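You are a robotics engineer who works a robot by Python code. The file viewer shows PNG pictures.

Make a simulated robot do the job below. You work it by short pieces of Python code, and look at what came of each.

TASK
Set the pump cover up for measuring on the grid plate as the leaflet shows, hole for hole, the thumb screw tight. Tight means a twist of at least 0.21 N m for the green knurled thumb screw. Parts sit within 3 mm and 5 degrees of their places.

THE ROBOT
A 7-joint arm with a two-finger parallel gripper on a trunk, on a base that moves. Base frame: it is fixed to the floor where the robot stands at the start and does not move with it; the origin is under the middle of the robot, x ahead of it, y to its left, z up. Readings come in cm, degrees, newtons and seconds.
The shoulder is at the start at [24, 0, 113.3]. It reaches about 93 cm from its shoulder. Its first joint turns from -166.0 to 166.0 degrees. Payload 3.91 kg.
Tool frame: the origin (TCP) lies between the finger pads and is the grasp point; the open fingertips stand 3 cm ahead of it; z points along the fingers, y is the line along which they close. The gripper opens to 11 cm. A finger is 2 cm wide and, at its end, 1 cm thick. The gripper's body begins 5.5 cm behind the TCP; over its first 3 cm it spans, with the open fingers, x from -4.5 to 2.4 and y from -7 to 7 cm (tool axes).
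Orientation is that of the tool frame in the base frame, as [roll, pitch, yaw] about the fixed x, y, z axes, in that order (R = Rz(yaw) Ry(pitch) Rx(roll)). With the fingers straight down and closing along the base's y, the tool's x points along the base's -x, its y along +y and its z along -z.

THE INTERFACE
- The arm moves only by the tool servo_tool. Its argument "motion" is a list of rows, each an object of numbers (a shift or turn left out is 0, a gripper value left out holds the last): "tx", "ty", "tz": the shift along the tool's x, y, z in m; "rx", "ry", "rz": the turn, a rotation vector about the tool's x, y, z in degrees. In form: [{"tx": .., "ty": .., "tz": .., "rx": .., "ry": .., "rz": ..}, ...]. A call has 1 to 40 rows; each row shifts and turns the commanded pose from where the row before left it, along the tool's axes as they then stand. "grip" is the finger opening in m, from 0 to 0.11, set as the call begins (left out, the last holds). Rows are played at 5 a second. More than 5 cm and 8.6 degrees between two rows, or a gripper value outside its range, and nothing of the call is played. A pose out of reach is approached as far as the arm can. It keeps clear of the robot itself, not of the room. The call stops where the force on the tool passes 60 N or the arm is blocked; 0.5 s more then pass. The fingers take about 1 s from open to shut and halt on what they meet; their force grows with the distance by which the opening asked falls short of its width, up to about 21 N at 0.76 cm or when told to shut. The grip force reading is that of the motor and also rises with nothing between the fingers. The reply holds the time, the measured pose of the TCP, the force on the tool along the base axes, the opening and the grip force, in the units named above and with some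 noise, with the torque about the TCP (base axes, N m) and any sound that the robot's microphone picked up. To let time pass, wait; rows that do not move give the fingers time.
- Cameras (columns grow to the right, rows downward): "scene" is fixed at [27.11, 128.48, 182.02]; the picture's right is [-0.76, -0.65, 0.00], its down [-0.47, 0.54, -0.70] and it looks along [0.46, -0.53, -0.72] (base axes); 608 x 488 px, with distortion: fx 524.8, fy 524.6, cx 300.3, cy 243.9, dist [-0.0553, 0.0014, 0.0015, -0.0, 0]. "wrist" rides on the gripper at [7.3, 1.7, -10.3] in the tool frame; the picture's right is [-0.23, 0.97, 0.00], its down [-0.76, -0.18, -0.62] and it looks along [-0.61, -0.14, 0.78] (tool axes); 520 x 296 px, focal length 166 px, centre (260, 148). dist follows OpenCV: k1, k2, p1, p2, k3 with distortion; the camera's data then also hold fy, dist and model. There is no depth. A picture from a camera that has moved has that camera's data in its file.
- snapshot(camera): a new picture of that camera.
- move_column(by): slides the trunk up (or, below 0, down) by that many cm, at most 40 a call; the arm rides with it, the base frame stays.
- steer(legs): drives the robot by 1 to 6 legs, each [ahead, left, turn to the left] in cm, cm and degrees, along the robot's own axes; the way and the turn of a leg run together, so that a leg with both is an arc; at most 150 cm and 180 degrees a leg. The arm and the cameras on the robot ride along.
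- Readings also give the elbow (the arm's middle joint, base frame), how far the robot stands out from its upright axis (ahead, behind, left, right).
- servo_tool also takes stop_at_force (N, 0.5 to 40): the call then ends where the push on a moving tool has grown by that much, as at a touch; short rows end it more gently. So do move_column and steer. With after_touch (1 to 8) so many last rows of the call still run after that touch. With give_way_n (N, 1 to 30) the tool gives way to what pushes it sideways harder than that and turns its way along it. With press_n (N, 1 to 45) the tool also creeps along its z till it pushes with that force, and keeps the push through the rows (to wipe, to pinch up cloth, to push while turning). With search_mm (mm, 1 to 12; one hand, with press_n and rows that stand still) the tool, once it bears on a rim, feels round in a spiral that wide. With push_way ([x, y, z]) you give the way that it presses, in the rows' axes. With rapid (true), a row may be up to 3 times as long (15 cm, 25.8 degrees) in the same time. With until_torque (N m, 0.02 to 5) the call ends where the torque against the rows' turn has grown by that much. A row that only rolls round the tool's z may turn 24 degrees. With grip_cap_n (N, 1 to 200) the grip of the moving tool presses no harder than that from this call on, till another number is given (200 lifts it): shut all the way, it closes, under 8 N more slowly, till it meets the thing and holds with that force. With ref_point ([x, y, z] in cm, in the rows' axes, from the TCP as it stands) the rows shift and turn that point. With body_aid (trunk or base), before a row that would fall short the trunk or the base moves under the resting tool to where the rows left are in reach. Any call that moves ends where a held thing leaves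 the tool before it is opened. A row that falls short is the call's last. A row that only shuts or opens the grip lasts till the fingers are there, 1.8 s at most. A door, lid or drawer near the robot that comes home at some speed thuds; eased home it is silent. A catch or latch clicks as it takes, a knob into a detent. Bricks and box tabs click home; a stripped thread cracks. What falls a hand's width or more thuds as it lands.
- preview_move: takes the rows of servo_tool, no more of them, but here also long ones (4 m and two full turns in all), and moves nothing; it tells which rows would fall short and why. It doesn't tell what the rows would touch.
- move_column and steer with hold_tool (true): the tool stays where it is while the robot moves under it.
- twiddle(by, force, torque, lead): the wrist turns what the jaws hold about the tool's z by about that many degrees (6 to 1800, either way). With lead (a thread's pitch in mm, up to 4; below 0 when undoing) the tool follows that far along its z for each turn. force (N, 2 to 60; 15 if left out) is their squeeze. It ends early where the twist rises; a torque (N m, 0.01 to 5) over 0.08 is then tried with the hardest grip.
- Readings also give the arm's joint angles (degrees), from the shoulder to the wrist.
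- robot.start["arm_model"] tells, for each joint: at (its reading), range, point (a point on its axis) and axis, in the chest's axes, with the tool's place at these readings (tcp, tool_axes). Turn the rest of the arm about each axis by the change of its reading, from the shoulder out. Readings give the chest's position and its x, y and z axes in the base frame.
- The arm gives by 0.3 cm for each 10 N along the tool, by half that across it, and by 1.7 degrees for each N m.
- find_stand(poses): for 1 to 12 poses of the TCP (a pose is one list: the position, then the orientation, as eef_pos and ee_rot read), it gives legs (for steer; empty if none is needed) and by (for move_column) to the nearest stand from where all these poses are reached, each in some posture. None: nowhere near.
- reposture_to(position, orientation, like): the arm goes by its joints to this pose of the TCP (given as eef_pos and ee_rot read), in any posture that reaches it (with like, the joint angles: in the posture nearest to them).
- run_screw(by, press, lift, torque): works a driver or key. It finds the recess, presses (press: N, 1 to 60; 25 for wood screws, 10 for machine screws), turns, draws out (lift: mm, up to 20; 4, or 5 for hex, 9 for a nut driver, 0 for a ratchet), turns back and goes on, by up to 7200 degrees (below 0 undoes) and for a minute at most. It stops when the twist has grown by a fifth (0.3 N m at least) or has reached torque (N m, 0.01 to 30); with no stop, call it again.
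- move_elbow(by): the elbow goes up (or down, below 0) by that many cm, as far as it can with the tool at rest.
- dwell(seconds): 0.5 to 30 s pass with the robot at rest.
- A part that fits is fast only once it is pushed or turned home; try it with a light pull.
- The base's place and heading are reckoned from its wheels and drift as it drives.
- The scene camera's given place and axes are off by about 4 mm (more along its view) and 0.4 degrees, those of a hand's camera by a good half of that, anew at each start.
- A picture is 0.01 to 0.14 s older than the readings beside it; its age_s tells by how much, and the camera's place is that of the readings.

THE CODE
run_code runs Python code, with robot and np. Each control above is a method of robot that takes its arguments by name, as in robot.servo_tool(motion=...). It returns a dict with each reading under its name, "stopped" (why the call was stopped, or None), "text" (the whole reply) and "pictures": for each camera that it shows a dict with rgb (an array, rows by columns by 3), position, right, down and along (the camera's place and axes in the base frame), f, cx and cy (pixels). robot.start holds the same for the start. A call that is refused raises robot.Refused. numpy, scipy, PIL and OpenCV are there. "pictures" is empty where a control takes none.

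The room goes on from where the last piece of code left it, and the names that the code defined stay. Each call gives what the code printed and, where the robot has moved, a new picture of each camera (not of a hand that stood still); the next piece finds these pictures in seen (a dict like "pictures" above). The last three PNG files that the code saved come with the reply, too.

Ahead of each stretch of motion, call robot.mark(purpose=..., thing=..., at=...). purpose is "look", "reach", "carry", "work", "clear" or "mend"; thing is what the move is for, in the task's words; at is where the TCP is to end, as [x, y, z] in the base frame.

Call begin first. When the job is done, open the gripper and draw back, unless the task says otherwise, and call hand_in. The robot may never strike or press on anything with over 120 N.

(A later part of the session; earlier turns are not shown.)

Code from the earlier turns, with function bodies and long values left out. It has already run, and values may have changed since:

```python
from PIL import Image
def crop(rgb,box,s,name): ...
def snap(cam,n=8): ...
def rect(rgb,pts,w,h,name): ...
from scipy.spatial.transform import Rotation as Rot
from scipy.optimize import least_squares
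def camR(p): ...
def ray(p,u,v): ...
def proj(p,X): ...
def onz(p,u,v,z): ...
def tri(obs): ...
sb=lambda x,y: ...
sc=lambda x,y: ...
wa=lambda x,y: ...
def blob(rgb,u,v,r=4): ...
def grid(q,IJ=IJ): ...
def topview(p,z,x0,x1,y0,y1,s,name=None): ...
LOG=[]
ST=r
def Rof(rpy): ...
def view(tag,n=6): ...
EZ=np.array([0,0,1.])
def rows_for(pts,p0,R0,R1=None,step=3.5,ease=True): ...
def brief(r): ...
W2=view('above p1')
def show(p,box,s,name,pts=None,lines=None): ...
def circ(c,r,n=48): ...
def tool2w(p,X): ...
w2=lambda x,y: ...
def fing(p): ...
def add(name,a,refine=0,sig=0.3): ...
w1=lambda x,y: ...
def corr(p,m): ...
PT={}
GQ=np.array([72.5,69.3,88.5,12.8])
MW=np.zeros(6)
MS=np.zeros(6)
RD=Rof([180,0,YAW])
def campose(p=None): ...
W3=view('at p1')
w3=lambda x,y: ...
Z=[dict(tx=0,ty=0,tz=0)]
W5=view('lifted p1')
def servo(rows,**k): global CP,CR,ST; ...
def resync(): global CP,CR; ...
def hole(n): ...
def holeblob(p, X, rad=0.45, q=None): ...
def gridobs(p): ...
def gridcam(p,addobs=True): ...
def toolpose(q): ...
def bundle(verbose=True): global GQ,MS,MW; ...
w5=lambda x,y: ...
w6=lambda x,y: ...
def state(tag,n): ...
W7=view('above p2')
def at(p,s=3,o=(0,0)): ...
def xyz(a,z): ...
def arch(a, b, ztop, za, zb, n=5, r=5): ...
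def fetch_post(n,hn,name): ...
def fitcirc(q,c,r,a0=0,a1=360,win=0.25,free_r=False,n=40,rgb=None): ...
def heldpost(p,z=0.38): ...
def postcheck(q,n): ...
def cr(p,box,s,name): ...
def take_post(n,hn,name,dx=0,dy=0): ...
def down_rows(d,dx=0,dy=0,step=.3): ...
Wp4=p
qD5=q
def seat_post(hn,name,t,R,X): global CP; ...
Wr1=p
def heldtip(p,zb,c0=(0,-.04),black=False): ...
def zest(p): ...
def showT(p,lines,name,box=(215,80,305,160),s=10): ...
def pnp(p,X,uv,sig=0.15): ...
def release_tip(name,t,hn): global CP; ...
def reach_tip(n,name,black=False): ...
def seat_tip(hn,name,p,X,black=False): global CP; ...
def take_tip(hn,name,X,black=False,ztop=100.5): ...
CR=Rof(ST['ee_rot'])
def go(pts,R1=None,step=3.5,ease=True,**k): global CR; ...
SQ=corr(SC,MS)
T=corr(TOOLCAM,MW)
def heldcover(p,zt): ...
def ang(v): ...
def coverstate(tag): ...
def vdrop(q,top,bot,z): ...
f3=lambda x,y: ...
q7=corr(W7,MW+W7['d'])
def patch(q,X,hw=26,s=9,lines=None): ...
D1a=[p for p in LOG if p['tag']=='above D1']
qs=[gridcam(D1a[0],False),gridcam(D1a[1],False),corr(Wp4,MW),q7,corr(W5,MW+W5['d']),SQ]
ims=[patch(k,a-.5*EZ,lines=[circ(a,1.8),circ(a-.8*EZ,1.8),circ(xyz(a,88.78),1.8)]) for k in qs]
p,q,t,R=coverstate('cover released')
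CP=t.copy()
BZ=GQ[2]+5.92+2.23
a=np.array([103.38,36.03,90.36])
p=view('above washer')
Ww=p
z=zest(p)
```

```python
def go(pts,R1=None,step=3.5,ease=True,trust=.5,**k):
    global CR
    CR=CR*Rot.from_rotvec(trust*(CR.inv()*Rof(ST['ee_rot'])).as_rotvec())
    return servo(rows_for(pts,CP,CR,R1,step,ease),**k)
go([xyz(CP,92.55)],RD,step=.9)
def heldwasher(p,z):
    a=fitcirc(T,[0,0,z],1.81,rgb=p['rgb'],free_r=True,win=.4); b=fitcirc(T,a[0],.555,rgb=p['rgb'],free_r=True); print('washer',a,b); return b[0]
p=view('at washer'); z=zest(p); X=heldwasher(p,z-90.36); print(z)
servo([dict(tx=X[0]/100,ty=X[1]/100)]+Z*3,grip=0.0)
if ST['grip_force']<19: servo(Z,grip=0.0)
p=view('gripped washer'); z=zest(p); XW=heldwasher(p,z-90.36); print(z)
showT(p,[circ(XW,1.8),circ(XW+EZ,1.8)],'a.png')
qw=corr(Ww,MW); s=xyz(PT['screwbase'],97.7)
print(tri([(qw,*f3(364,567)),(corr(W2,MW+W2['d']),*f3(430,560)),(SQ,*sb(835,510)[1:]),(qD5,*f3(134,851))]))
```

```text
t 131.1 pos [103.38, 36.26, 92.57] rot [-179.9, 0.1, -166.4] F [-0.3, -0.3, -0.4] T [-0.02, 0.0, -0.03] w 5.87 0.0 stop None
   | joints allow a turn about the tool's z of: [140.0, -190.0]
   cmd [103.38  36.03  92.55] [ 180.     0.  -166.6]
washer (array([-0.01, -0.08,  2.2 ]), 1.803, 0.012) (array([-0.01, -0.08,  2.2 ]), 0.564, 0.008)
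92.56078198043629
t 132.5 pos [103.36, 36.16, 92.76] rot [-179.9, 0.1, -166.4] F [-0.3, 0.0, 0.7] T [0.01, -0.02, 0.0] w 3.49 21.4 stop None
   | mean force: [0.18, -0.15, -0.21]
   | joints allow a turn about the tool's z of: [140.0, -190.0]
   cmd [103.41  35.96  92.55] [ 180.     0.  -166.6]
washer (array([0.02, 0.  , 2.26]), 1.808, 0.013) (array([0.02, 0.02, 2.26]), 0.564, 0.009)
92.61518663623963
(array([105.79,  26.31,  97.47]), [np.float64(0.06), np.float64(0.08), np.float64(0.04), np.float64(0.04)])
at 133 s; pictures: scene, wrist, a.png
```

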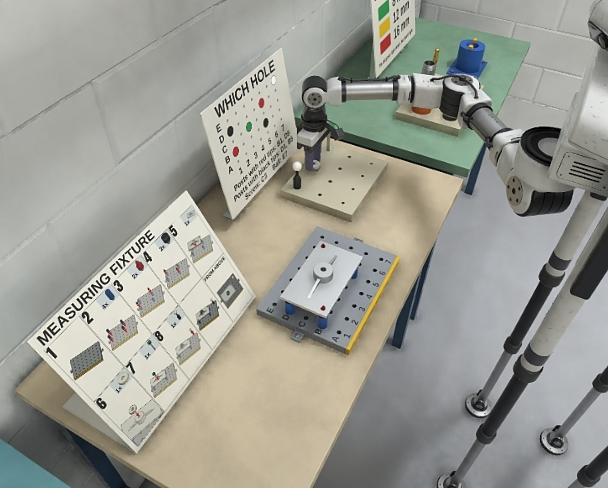

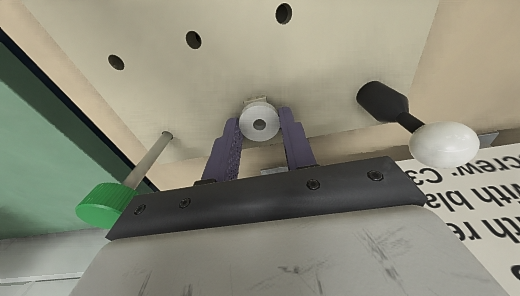

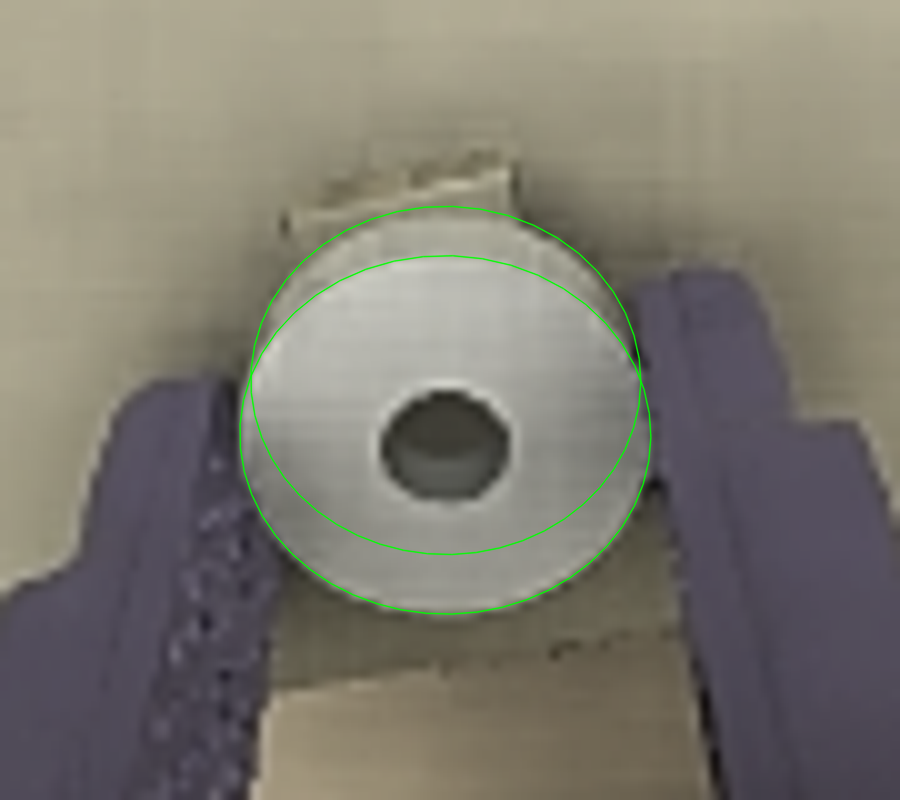

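```python
h=hole('C3'); robot.mark(purpose='carry',thing='white washer onto the boss of the pump cover',at=list(map(float,xyz(h,99.55))))
resync()
go(arch(CP,xyz(h,101.2),104.5,101.5,102.5),RD,step=4.5)
p=view('washer above'); q=gridcam(p,False); t,R=toolpose(q); XW=heldwasher(p,2.24)
print('tcp',t,R.as_euler('xyz',degrees=True),'washer minus C3',t+R.apply(XW)-h)
show(q,(0,0,520,296),3,'a.png',pts=np.r_[grid([*GQ,4]),[hole('D5')+7*EZ,hole('B1')+7*EZ]],lines=[circ(xyz(h,BZ),2.2)])
```

```text
t 136.6 pos [72.32, 69.24, 101.23] rot [-179.9, 0.1, -166.4] F [0.5, 0.1, -0.3] T [0.01, 0.02, 0.02] w 3.49 20.7 stop None
   | joints allow a turn about the tool's z of: [80.0, -260.0]
   cmd [ 72.33  69.23 101.2 ] [ 180.     0.  -166.6]
pnp n 9 rms 0.06 [ 0.09  0.03  0.01 -0.03  0.07 -0.  ]
washer (array([0.04, 0.02, 2.24]), 1.801, 0.013) (array([0.02, 0.02, 2.24]), 0.565, 0.01)
tcp [ 72.22  69.22 101.14] [-179.85    0.05 -166.36] washer minus C3 [-0.12 -0.   10.64]
at 137 s; pictures: scene, wrist, a.png
```

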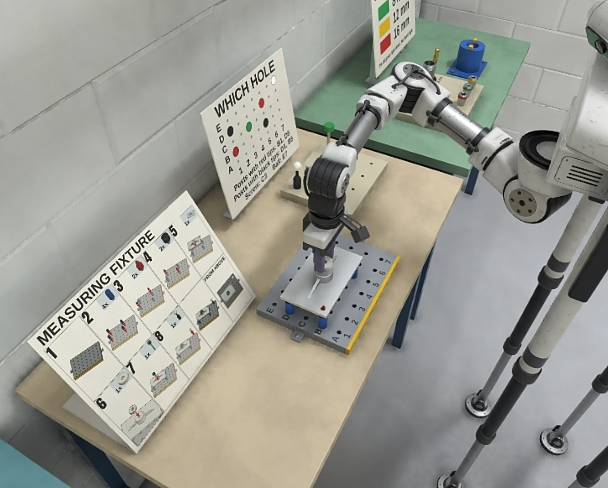

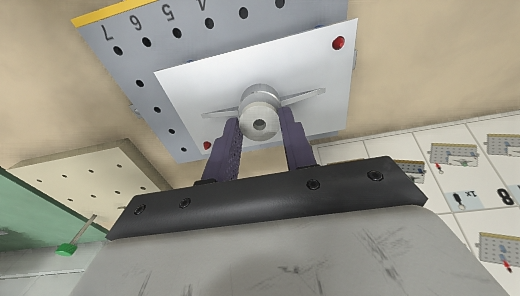

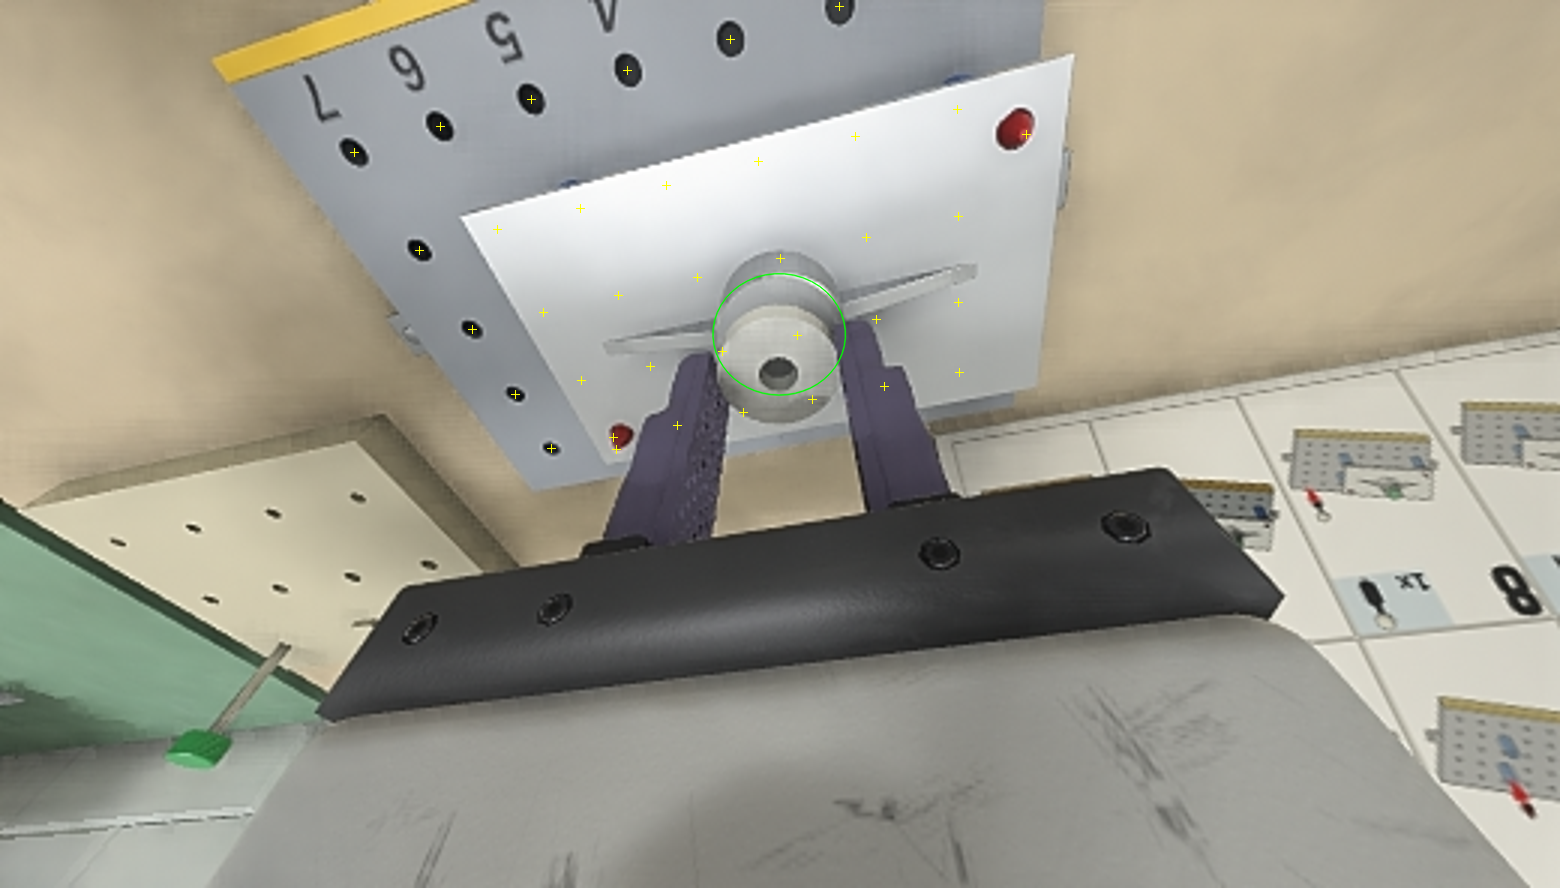

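```python
for n in('B1','D5'): print(n,fitcirc(q,hole(n)+5.92*EZ,.52,120,300)[0]-hole(n))
CP=t.copy(); e=R.inv().apply(xyz(h,BZ)-t)-XW; print(e)
servo(down_rows(2.0,e[0],e[1],.15),stop_at_force=3)
p=view('washer down'); q=gridcam(p,False); t,R=toolpose(q); XW=heldwasher(p,2.24)
print('tcp',t,R.as_euler('xyz',degrees=True),'washer minus C3',t+R.apply(XW)-h)
show(q,(215,75,305,160),10,'a.png',lines=[circ(xyz(h,BZ),2.2),circ(xyz(h,BZ+.9),1.8)])
```

```text
B1 [-0.01  0.09  5.92]
D5 [ 0.   -0.03  5.92]
[-0.12 -0.02  2.49]
t 140.0 pos [72.43, 69.25, 99.57] rot [-179.9, 0.1, -166.4] F [0.4, -0.7, -0.1] T [0.01, 0.02, -0.01] w 3.49 21.6 stop stopped in row 14: the force on the tool changed by as much as was asked; the commanded pose now lies on the row's line, as far along as the tool got
   | joints allow a turn about the tool's z of: [80.0, -260.0]
   | stopped in row 14: the force on the tool changed by as much as was asked; the commanded pose now lies on the row's line, as far along as the tool got
   cmd [72.38 69.18 99.59] [ 180.     0.  -166.6]
pnp n 8 rms 0.04 [0.02 0.01 0.12 0.01 0.07 0.01]
washer (array([0.03, 0.02, 2.24]), 1.8, 0.012) (array([0.02, 0.02, 2.24]), 0.564, 0.008)
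tcp [72.42 69.15 99.53] [-179.97    0.05 -166.34] washer minus C3 [ 0.07 -0.07  9.03]
at 140 s; pictures: scene, wrist, a.png
```

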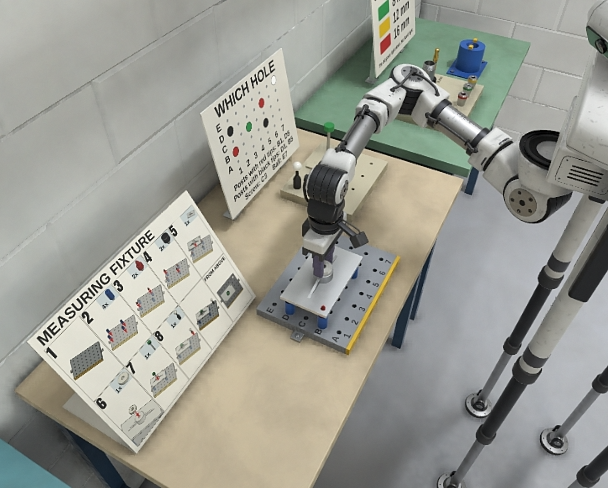

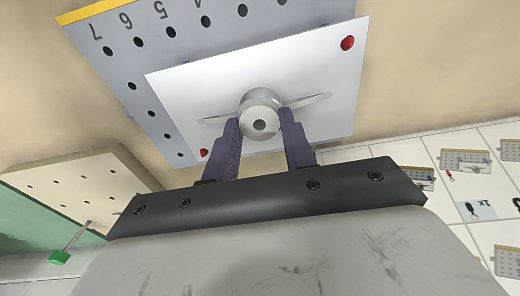

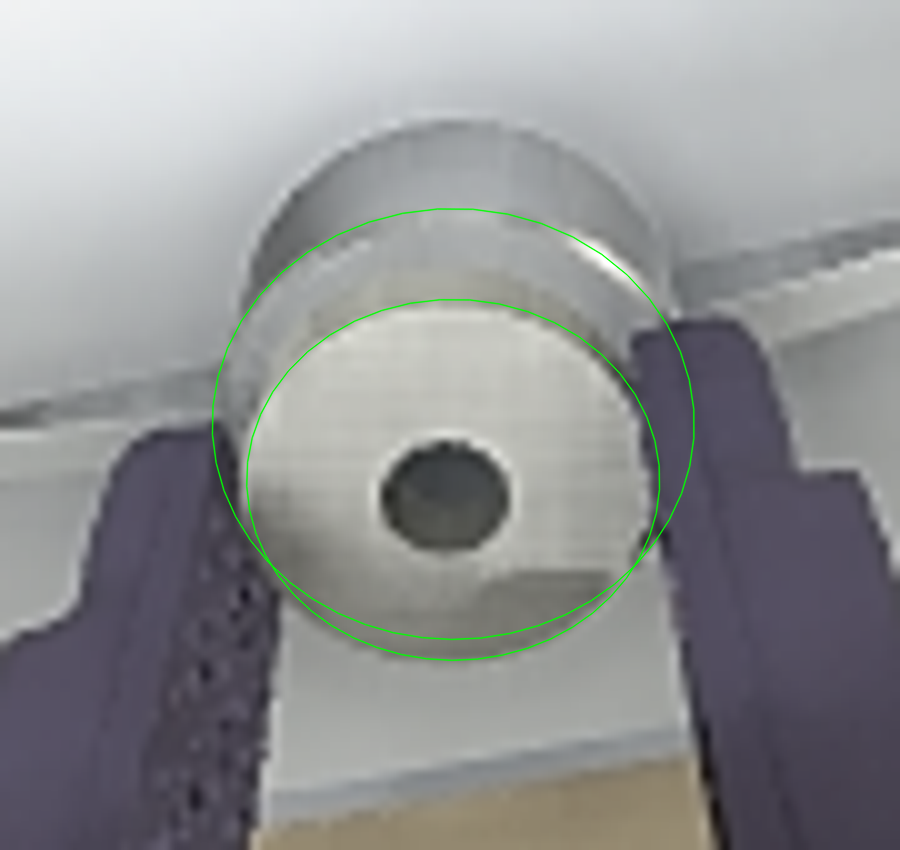

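```python
servo([dict(tx=.0004,ty=.0008)])
robot.mark(purpose='clear',thing='white washer',at=list(map(float,xyz(CP,104))))
servo(Z*3,grip=0.056)
p=view('washer released'); q=gridcam(p,False); t,R=toolpose(q); CP=t.copy()
WZ=BZ+.89; print('tcp',t,'washer',fitcirc(q,xyz(h,WZ),.56,free_r=True)[0]-h,fitcirc(q,xyz(h,WZ),1.8,free_r=True)[0]-h)
show(q,(215,75,305,160),10,'b.png',lines=[circ(xyz(h,BZ),2.2),circ(xyz(h,WZ),1.8)])
SK=np.array([105.78,26.36,97.47])
robot.mark(purpose='reach',thing='green knurled thumb screw',at=list(map(float,xyz(SK,99.1))))
go(arch(CP,xyz(SK,102),105,102,103),RD,step=4.5,trust=1)
p=view('above screw'); Ws=p; z=zest(p); print(z,fitcirc(T,[0,0,z-97.47],1.5,rgb=p['rgb'],free_r=True,win=.5))
show(corr(p,MW),(0,0,520,296),3,'a.png',pts=list(PT.values()))
show(qw,(90,110,190,210),10,'c.png',lines=[circ(SK,1.5),circ(SK-1.5*EZ,1.5),circ(xyz(SK,88.78),.4),circ(xyz(SK,92),.4)])
```

```text
t 140.5 pos [72.38, 69.18, 99.59] rot [-179.9, 0.1, -166.4] F [-0.1, 0.8, 0.5] T [0.03, -0.02, -0.05] w 3.49 21.5 stop None
   | joints allow a turn about the tool's z of: [80.0, -260.0]
   cmd [72.33 69.25 99.59] [ 180.     0.  -166.6]
t 141.7 pos [72.38, 69.19, 99.59] rot [-179.9, 0.1, -166.4] F [0.1, 1.1, -0.1] T [-0.01, -0.04, 0.0] w 5.62 0.0 stop None
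   | mean force: [0.2, 0.03, 0.09]
   | joints allow a turn about the tool's z of: [80.0, -260.0]
   cmd [72.33 69.25 99.59] [ 180.     0.  -166.6]
pnp n 8 rms 0.06 [-0.    0.16  0.04 -0.06  0.07 -0.04]
tcp [72.37 69.23 99.54] washer [0.01 0.02 9.04] [0.01 0.02 9.04]
t 145.8 pos [105.73, 26.39, 101.92] rot [-179.9, 0.1, -166.4] F [0.0, 0.5, 0.9] T [0.02, -0.01, 0.03] w 5.62 0.1 stop None
   | joints allow a turn about the tool's z of: [160.0, -180.0]
   cmd [105.78  26.36 102.  ] [ 180.     0.  -166.6]
101.94460994321287 (array([-0.15,  0.34,  4.47]), 1.505, 0.015)
at 146 s; pictures: scene, wrist, b.png, a.png, c.png
```

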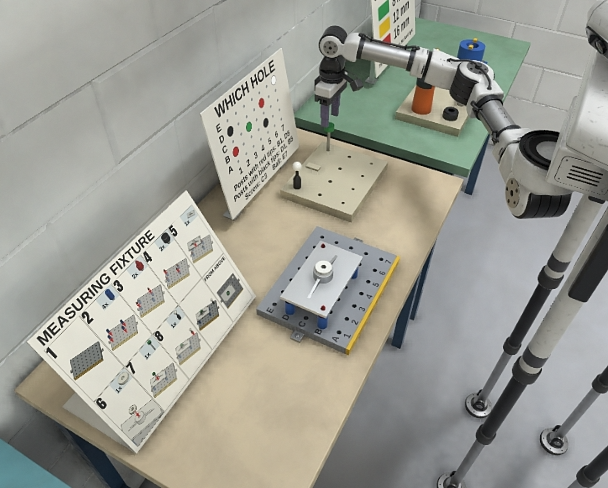

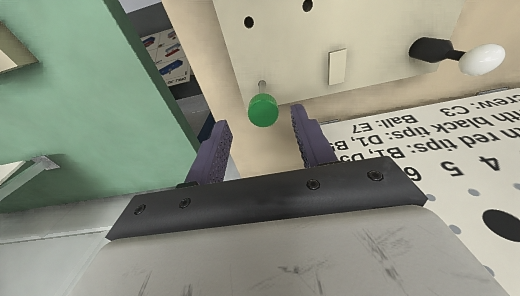

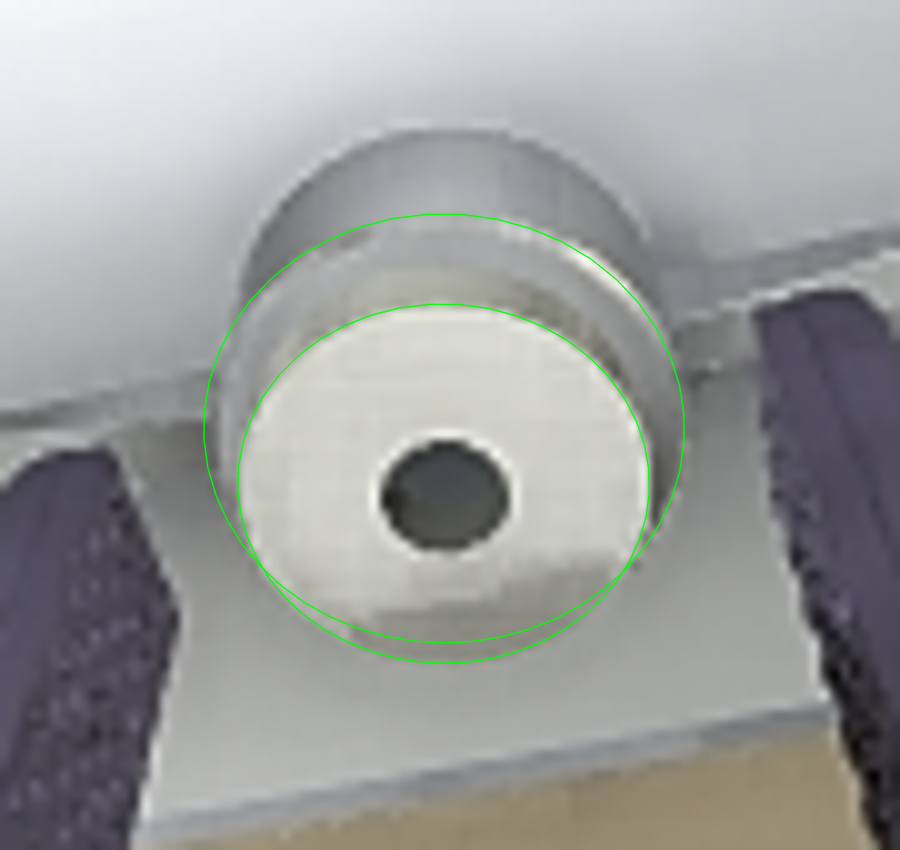

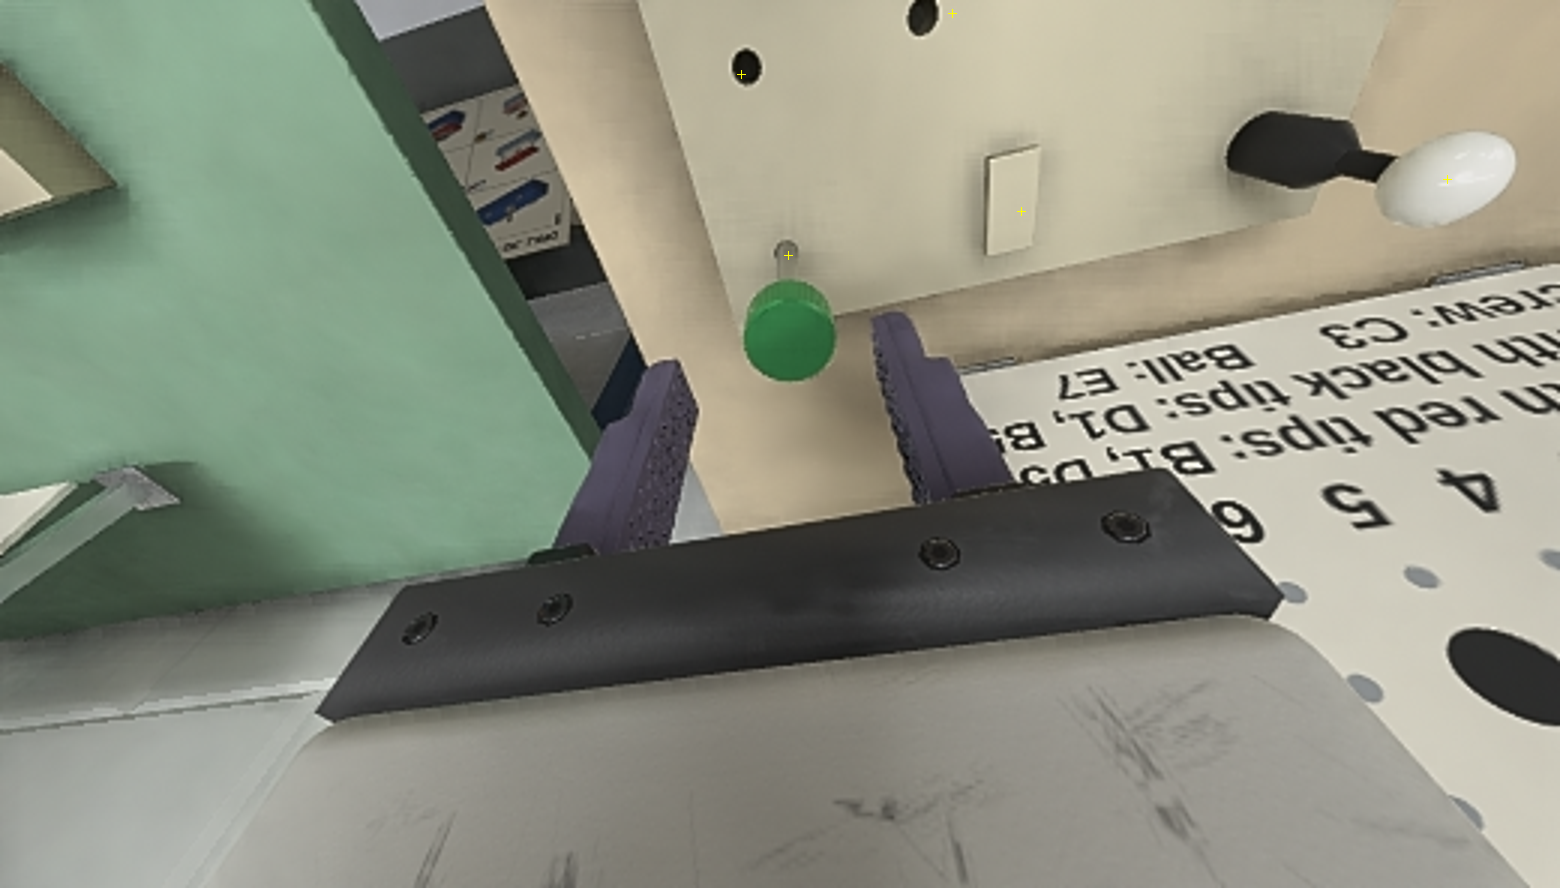

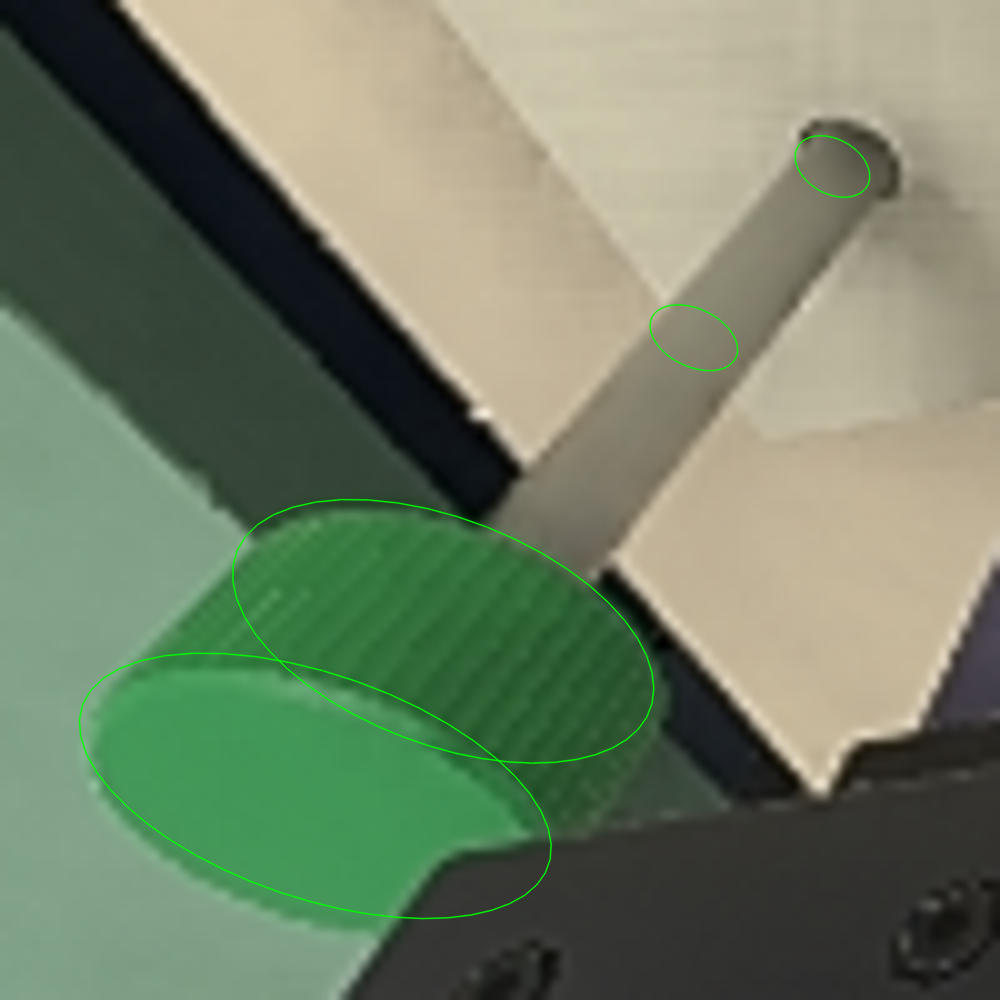

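```python
qs_=corr(Ws,MW); a=fitcirc(qs_,SK+[.05,.3,0],1.5,-110,110,win=.4); b=fitcirc(qw,SK+[.15,0,0],1.5,-170,20,win=.3); print(a,b)
K=tri([(qs_,*proj(qs_,a[0])[0]),(qw,*proj(qw,b[0])[0])]); print('knob top',K)
print('hole',tri([(qs_,*f3(787,252)),(qw,90+849/10-.5,110+162/10-.5)]))
SK=K[0]; z=zest(Ws); X=fitcirc(T,[-.1,.35,z-SK[2]],1.5,80,280,rgb=Ws['rgb'])[0]; print(X)
d=X[2]-1.75
servo([dict(tx=X[0]/100,ty=X[1]/100,tz=d*.003),dict(tz=d*.004),dict(tz=d*.003)])
def heldknob(p,z):
    a=fitcirc(T,[0,0,z],1.5,120,250,rgb=p['rgb'],win=.35); b=fitcirc(T,[0,0,z+1.5],1.5,-45,65,rgb=p['rgb'],win=.35); print('knob',a,b); return a[0],b[0]
p=view('at screw'); z=zest(p); print(z); X,Xb=heldknob(p,z-SK[2]); print(fitcirc(T,X,1.5,rgb=p['rgb'],free_r=True))
showT(p,[circ(X,1.5),circ(X+1.5*EZ,1.5),circ(xyz(X,z-88.78),.4)],'a.png',box=(215,70,305,160))
```

```text
(array([105.69,  26.47,  97.47]), 1.5, 0.011) (array([106.09,  26.25,  97.47]), 1.5, 0.026)
knob top (array([105.69,  26.51,  97.66]), [np.float64(0.1), np.float64(0.1)])
hole (array([105.65,  26.49,  88.7 ]), [np.float64(0.1), np.float64(0.1)])
[-0.03  0.36  4.28]
t 146.9 pos [105.58, 26.65, 99.33] rot [-179.9, 0.1, -166.4] F [0.9, 0.1, 0.1] T [0.02, 0.04, -0.07] w 5.62 0.0 stop None
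   | joints allow a turn about the tool's z of: [160.0, -180.0]
   cmd [105.73  26.72  99.47] [ 180.     0.  -166.6]
99.3549654847343
knob (array([0.01, 0.04, 1.7 ]), 1.5, 0.011) (array([-0.04,  0.01,  3.2 ]), 1.5, 0.009)
(array([-0.01,  0.02,  1.7 ]), 1.488, 0.01)
at 147 s; pictures: scene, wrist, a.png
```

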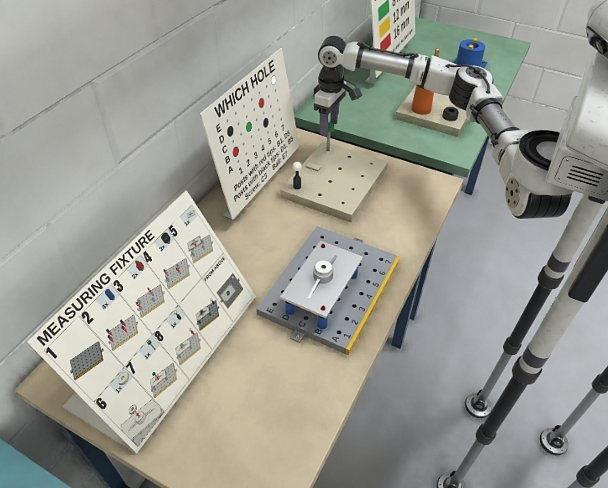

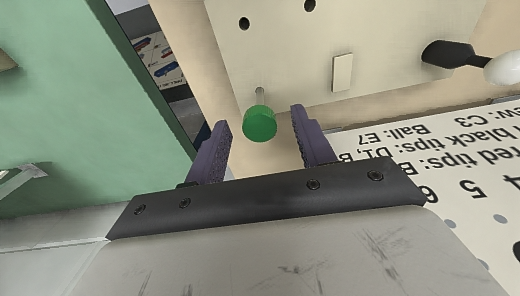

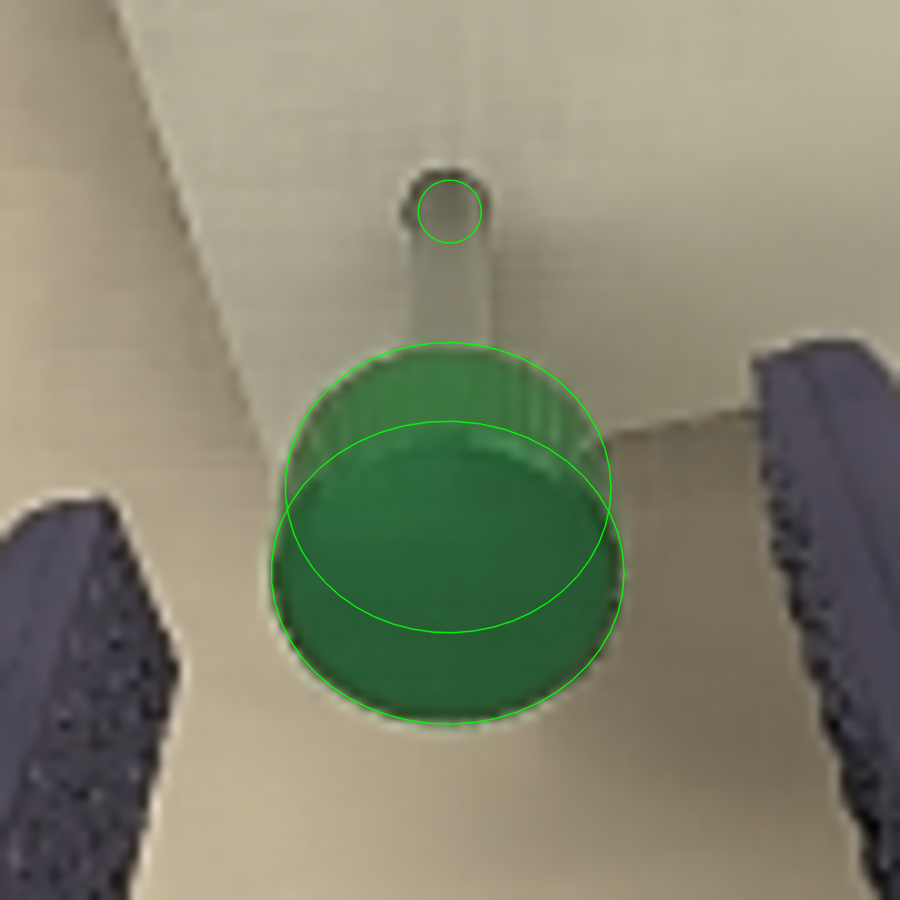

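```python
resync()
servo([dict(tz=-.0007)]+Z*3,grip=0.0)
if ST['grip_force']<19: servo(Z,grip=0.0)
p=view('gripped screw'); z=zest(p); KZ=z-SK[2]; print(z); heldknob(p,KZ)
assert 2.7<ST['grip_width']<3.1
robot.mark(purpose='carry',thing='green knurled thumb screw to hole C3',at=list(map(float,xyz(h,101.5))))
go([xyz(CP,CP[2]+6)],None,step=1.8)
p=view('lifted screw'); X,Xb=heldknob(p,KZ)
showT(p,[circ(X,1.5),circ(X+1.5*EZ,1.5),circ(xyz(X,13),.4)],'a.png',box=(215,70,305,160))
S=snap('scene'); Sq=corr(S,MS); resync()
show(Sq,(310,95,350,160),16,'b.png',pts=[CP-k*EZ for k in(3,10,11,12,13,14)])
```

```text
t 148.4 pos [105.6, 26.65, 99.31] rot [-179.9, 0.1, -166.4] F [0.2, 0.5, 0.2] T [0.02, 0.04, 0.0] w 2.9 20.8 stop None
   | mean force: [-0.01, 0.04, -0.09]
   | joints allow a turn about the tool's z of: [160.0, -180.0]
   cmd [105.61  26.59  99.37] [ 180.     0.  -166.6]
99.31047469775547
knob (array([0.05, 0.03, 1.65]), 1.5, 0.012) (array([-0.01,  0.02,  3.15]), 1.5, 0.01)
t 149.8 pos [105.65, 26.7, 105.49] rot [-179.9, 0.1, -166.4] F [-0.1, 0.1, -1.0] T [-0.02, 0.01, -0.01] w 2.9 21.2 stop None
   | joints allow a turn about the tool's z of: [160.0, -180.0]
   cmd [105.61  26.59 105.37] [-179.95    0.05 -166.5 ]
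knob (array([0.05, 0.03, 1.65]), 1.5, 0.011) (array([-0.01,  0.01,  3.15]), 1.5, 0.009)
at 150 s; pictures: scene, wrist, a.png, b.png
```

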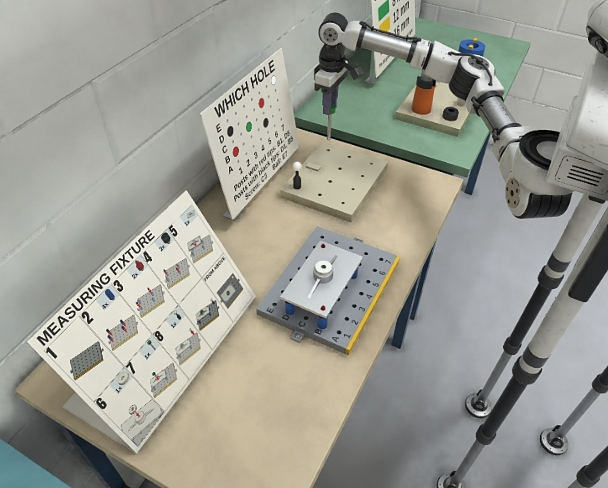

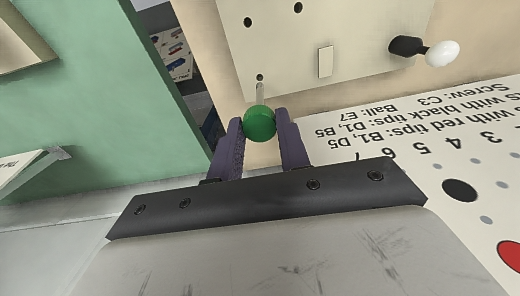

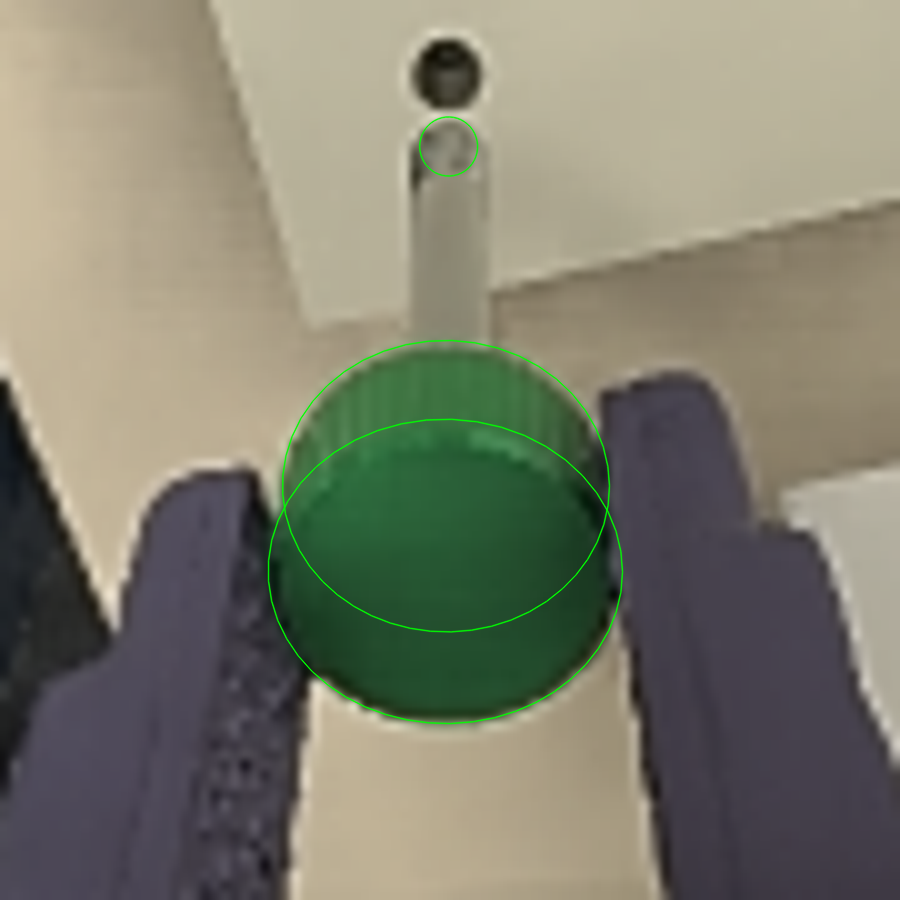

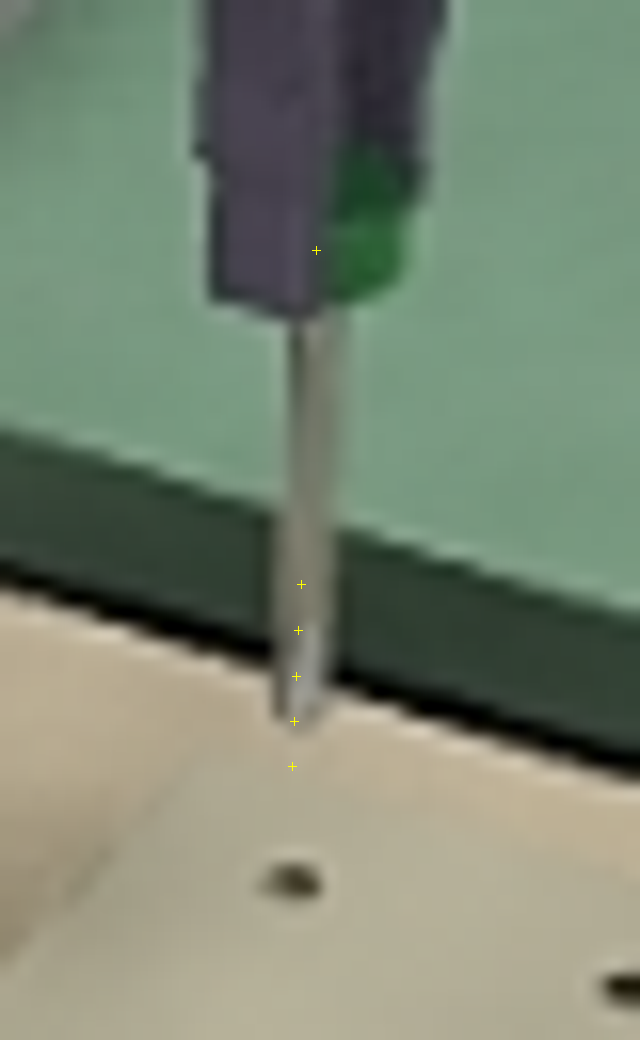

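```python
RS=Rof([-179.9,0.1,-166.4])
path=arch(CP,xyz(h,111.2),113.5,111,112)
print(robot.preview_move(motion=rows_for(path,CP,Rof(ST['ee_rot']),RS,4))['text'])
go(path,RS,step=4,trust=1)
p=view('screw above'); q=gridcam(p,False); t,R=toolpose(q); X,Xb=heldknob(p,KZ)
TIP=np.array([.03,.02,12.9]); print('tcp',t,R.as_euler('xyz',degrees=True),'tip minus washer',t+R.apply(TIP)-xyz(h,WZ))
print('washer',fitcirc(q,xyz(h,WZ),1.8,free_r=True)[0]-h)
show(q,(235,55,285,115),16,'a.png',lines=[circ(xyz(h,WZ),.56),circ(xyz(h,WZ),1.8)],pts=[t+R.apply(TIP)])
S=snap('scene'); Sq=corr(S,MS)
show(Sq,(300,215,350,290),14,'b.png',pts=[xyz(h,WZ+k) for k in(0,1,2,4,6,8,10)],lines=[circ(xyz(h,WZ),1.8)])
```

```text
every row is in reach
t 154.4 pos [72.54, 69.5, 111.41] rot [179.9, 0.0, -166.5] F [-0.8, 0.4, -1.3] T [-0.03, -0.01, 0.04] w 2.9 21.5 stop None
   | joints allow a turn about the tool's z of: [90.0, -260.0]
   cmd [ 72.33  69.23 111.2 ] [-179.9    0.1 -166.4]
pnp n 9 rms 0.06 [ 0.01  0.    0.01 -0.02  0.04 -0.03]
knob (array([0.05, 0.02, 1.65]), 1.5, 0.012) (array([-0.01,  0.01,  3.15]), 1.5, 0.009)
tcp [ 72.67  69.46 111.47] [ 179.93   -0.08 -166.49] tip minus washer [0.28 0.25 1.27]
washer [0.04 0.01 9.04]
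at 154 s; pictures: scene, wrist, a.png, b.png
```

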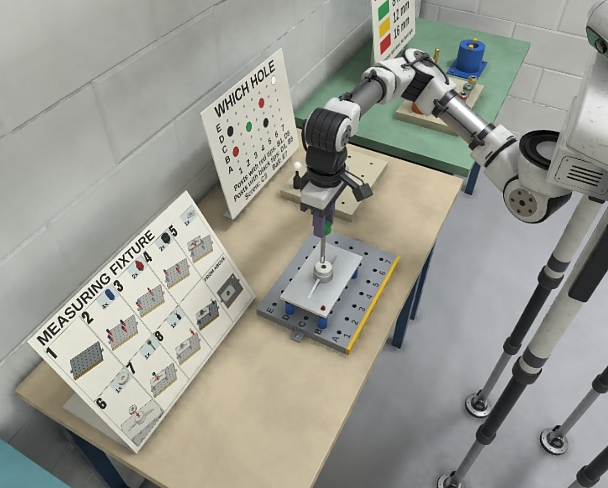

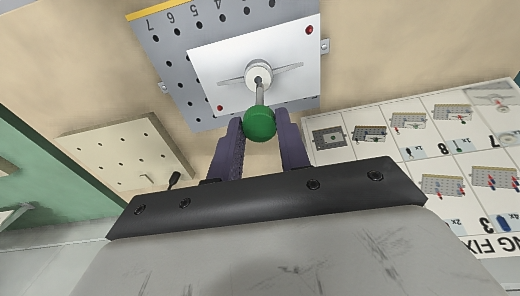

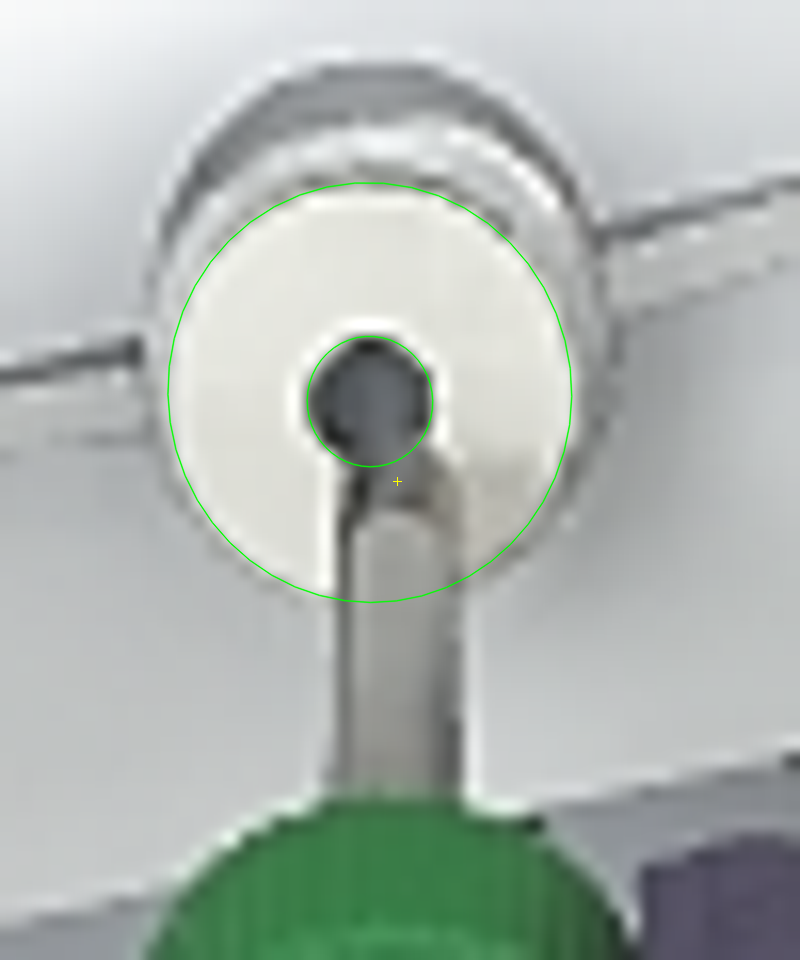

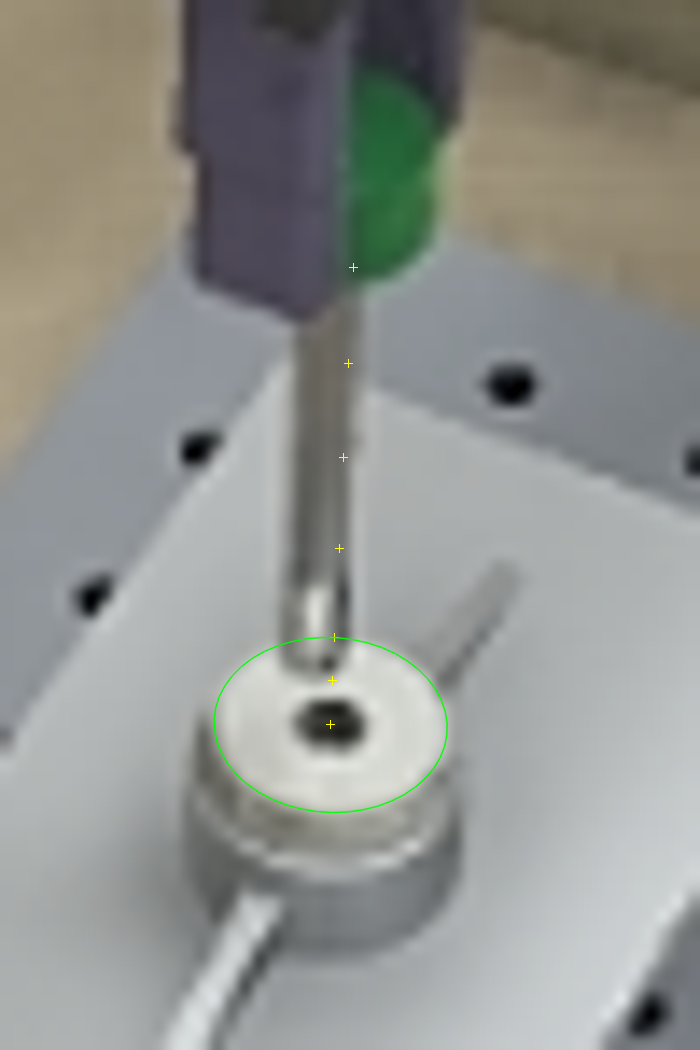

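```python
CP=t.copy(); CR=Rof(ST['ee_rot']); e=R.inv().apply(xyz(h,WZ+.4)+[.02,.01,0]-t)-TIP
servo([dict(tx=e[0]/200,ty=e[1]/200,tz=e[2]/200)]*2+Z)
def screwstate(tag):
    p=view(tag); q=gridcam(p,False); t,R=toolpose(q); X,Xb=heldknob(p,KZ)
    print('tcp',t,R.as_euler('xyz',degrees=True),'tip minus C3',t+R.apply(TIP)-h,'knob minus C3',t+R.apply([.02,.02,KZ])-h)
    show(q,(225,55,295,155),10,'a.png',lines=[circ(xyz(h,WZ),.56),circ(xyz(h,WZ),1.8)],pts=[t+R.apply(TIP)])
    S=snap('scene'); Sq=corr(S,MS)
    show(Sq,(300,215,350,290),14,'b.png',pts=[xyz(h,WZ+k) for k in(0,1,2,4,6,8,10)],lines=[circ(xyz(h,WZ),1.8)])
    return p,q,t,R
p,q,t,R=screwstate('screw near')
```

```text
t 155.1 pos [72.23, 69.25, 110.52] rot [179.9, -0.1, -166.5] F [-0.7, 0.0, -1.0] T [-0.04, 0.03, -0.01] w 2.9 20.7 stop None
   | joints allow a turn about the tool's z of: [80.0, -260.0]
   cmd [ 72.4   69.21 110.6 ] [ 179.9    0.  -166.5]
pnp n 9 rms 0.06 [ 0.02  0.04 -0.09 -0.02  0.04 -0.09]
knob (array([0.05, 0.02, 1.65]), 1.5, 0.012) (array([-0.02,  0.01,  3.15]), 1.5, 0.01)
tcp [ 72.3   69.24 110.47] [ 179.96   -0.12 -166.45] tip minus C3 [-0.09  0.02  9.31] knob minus C3 [-0.05  0.02 20.56]
at 155 s; pictures: scene, wrist, a.png, b.png
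```

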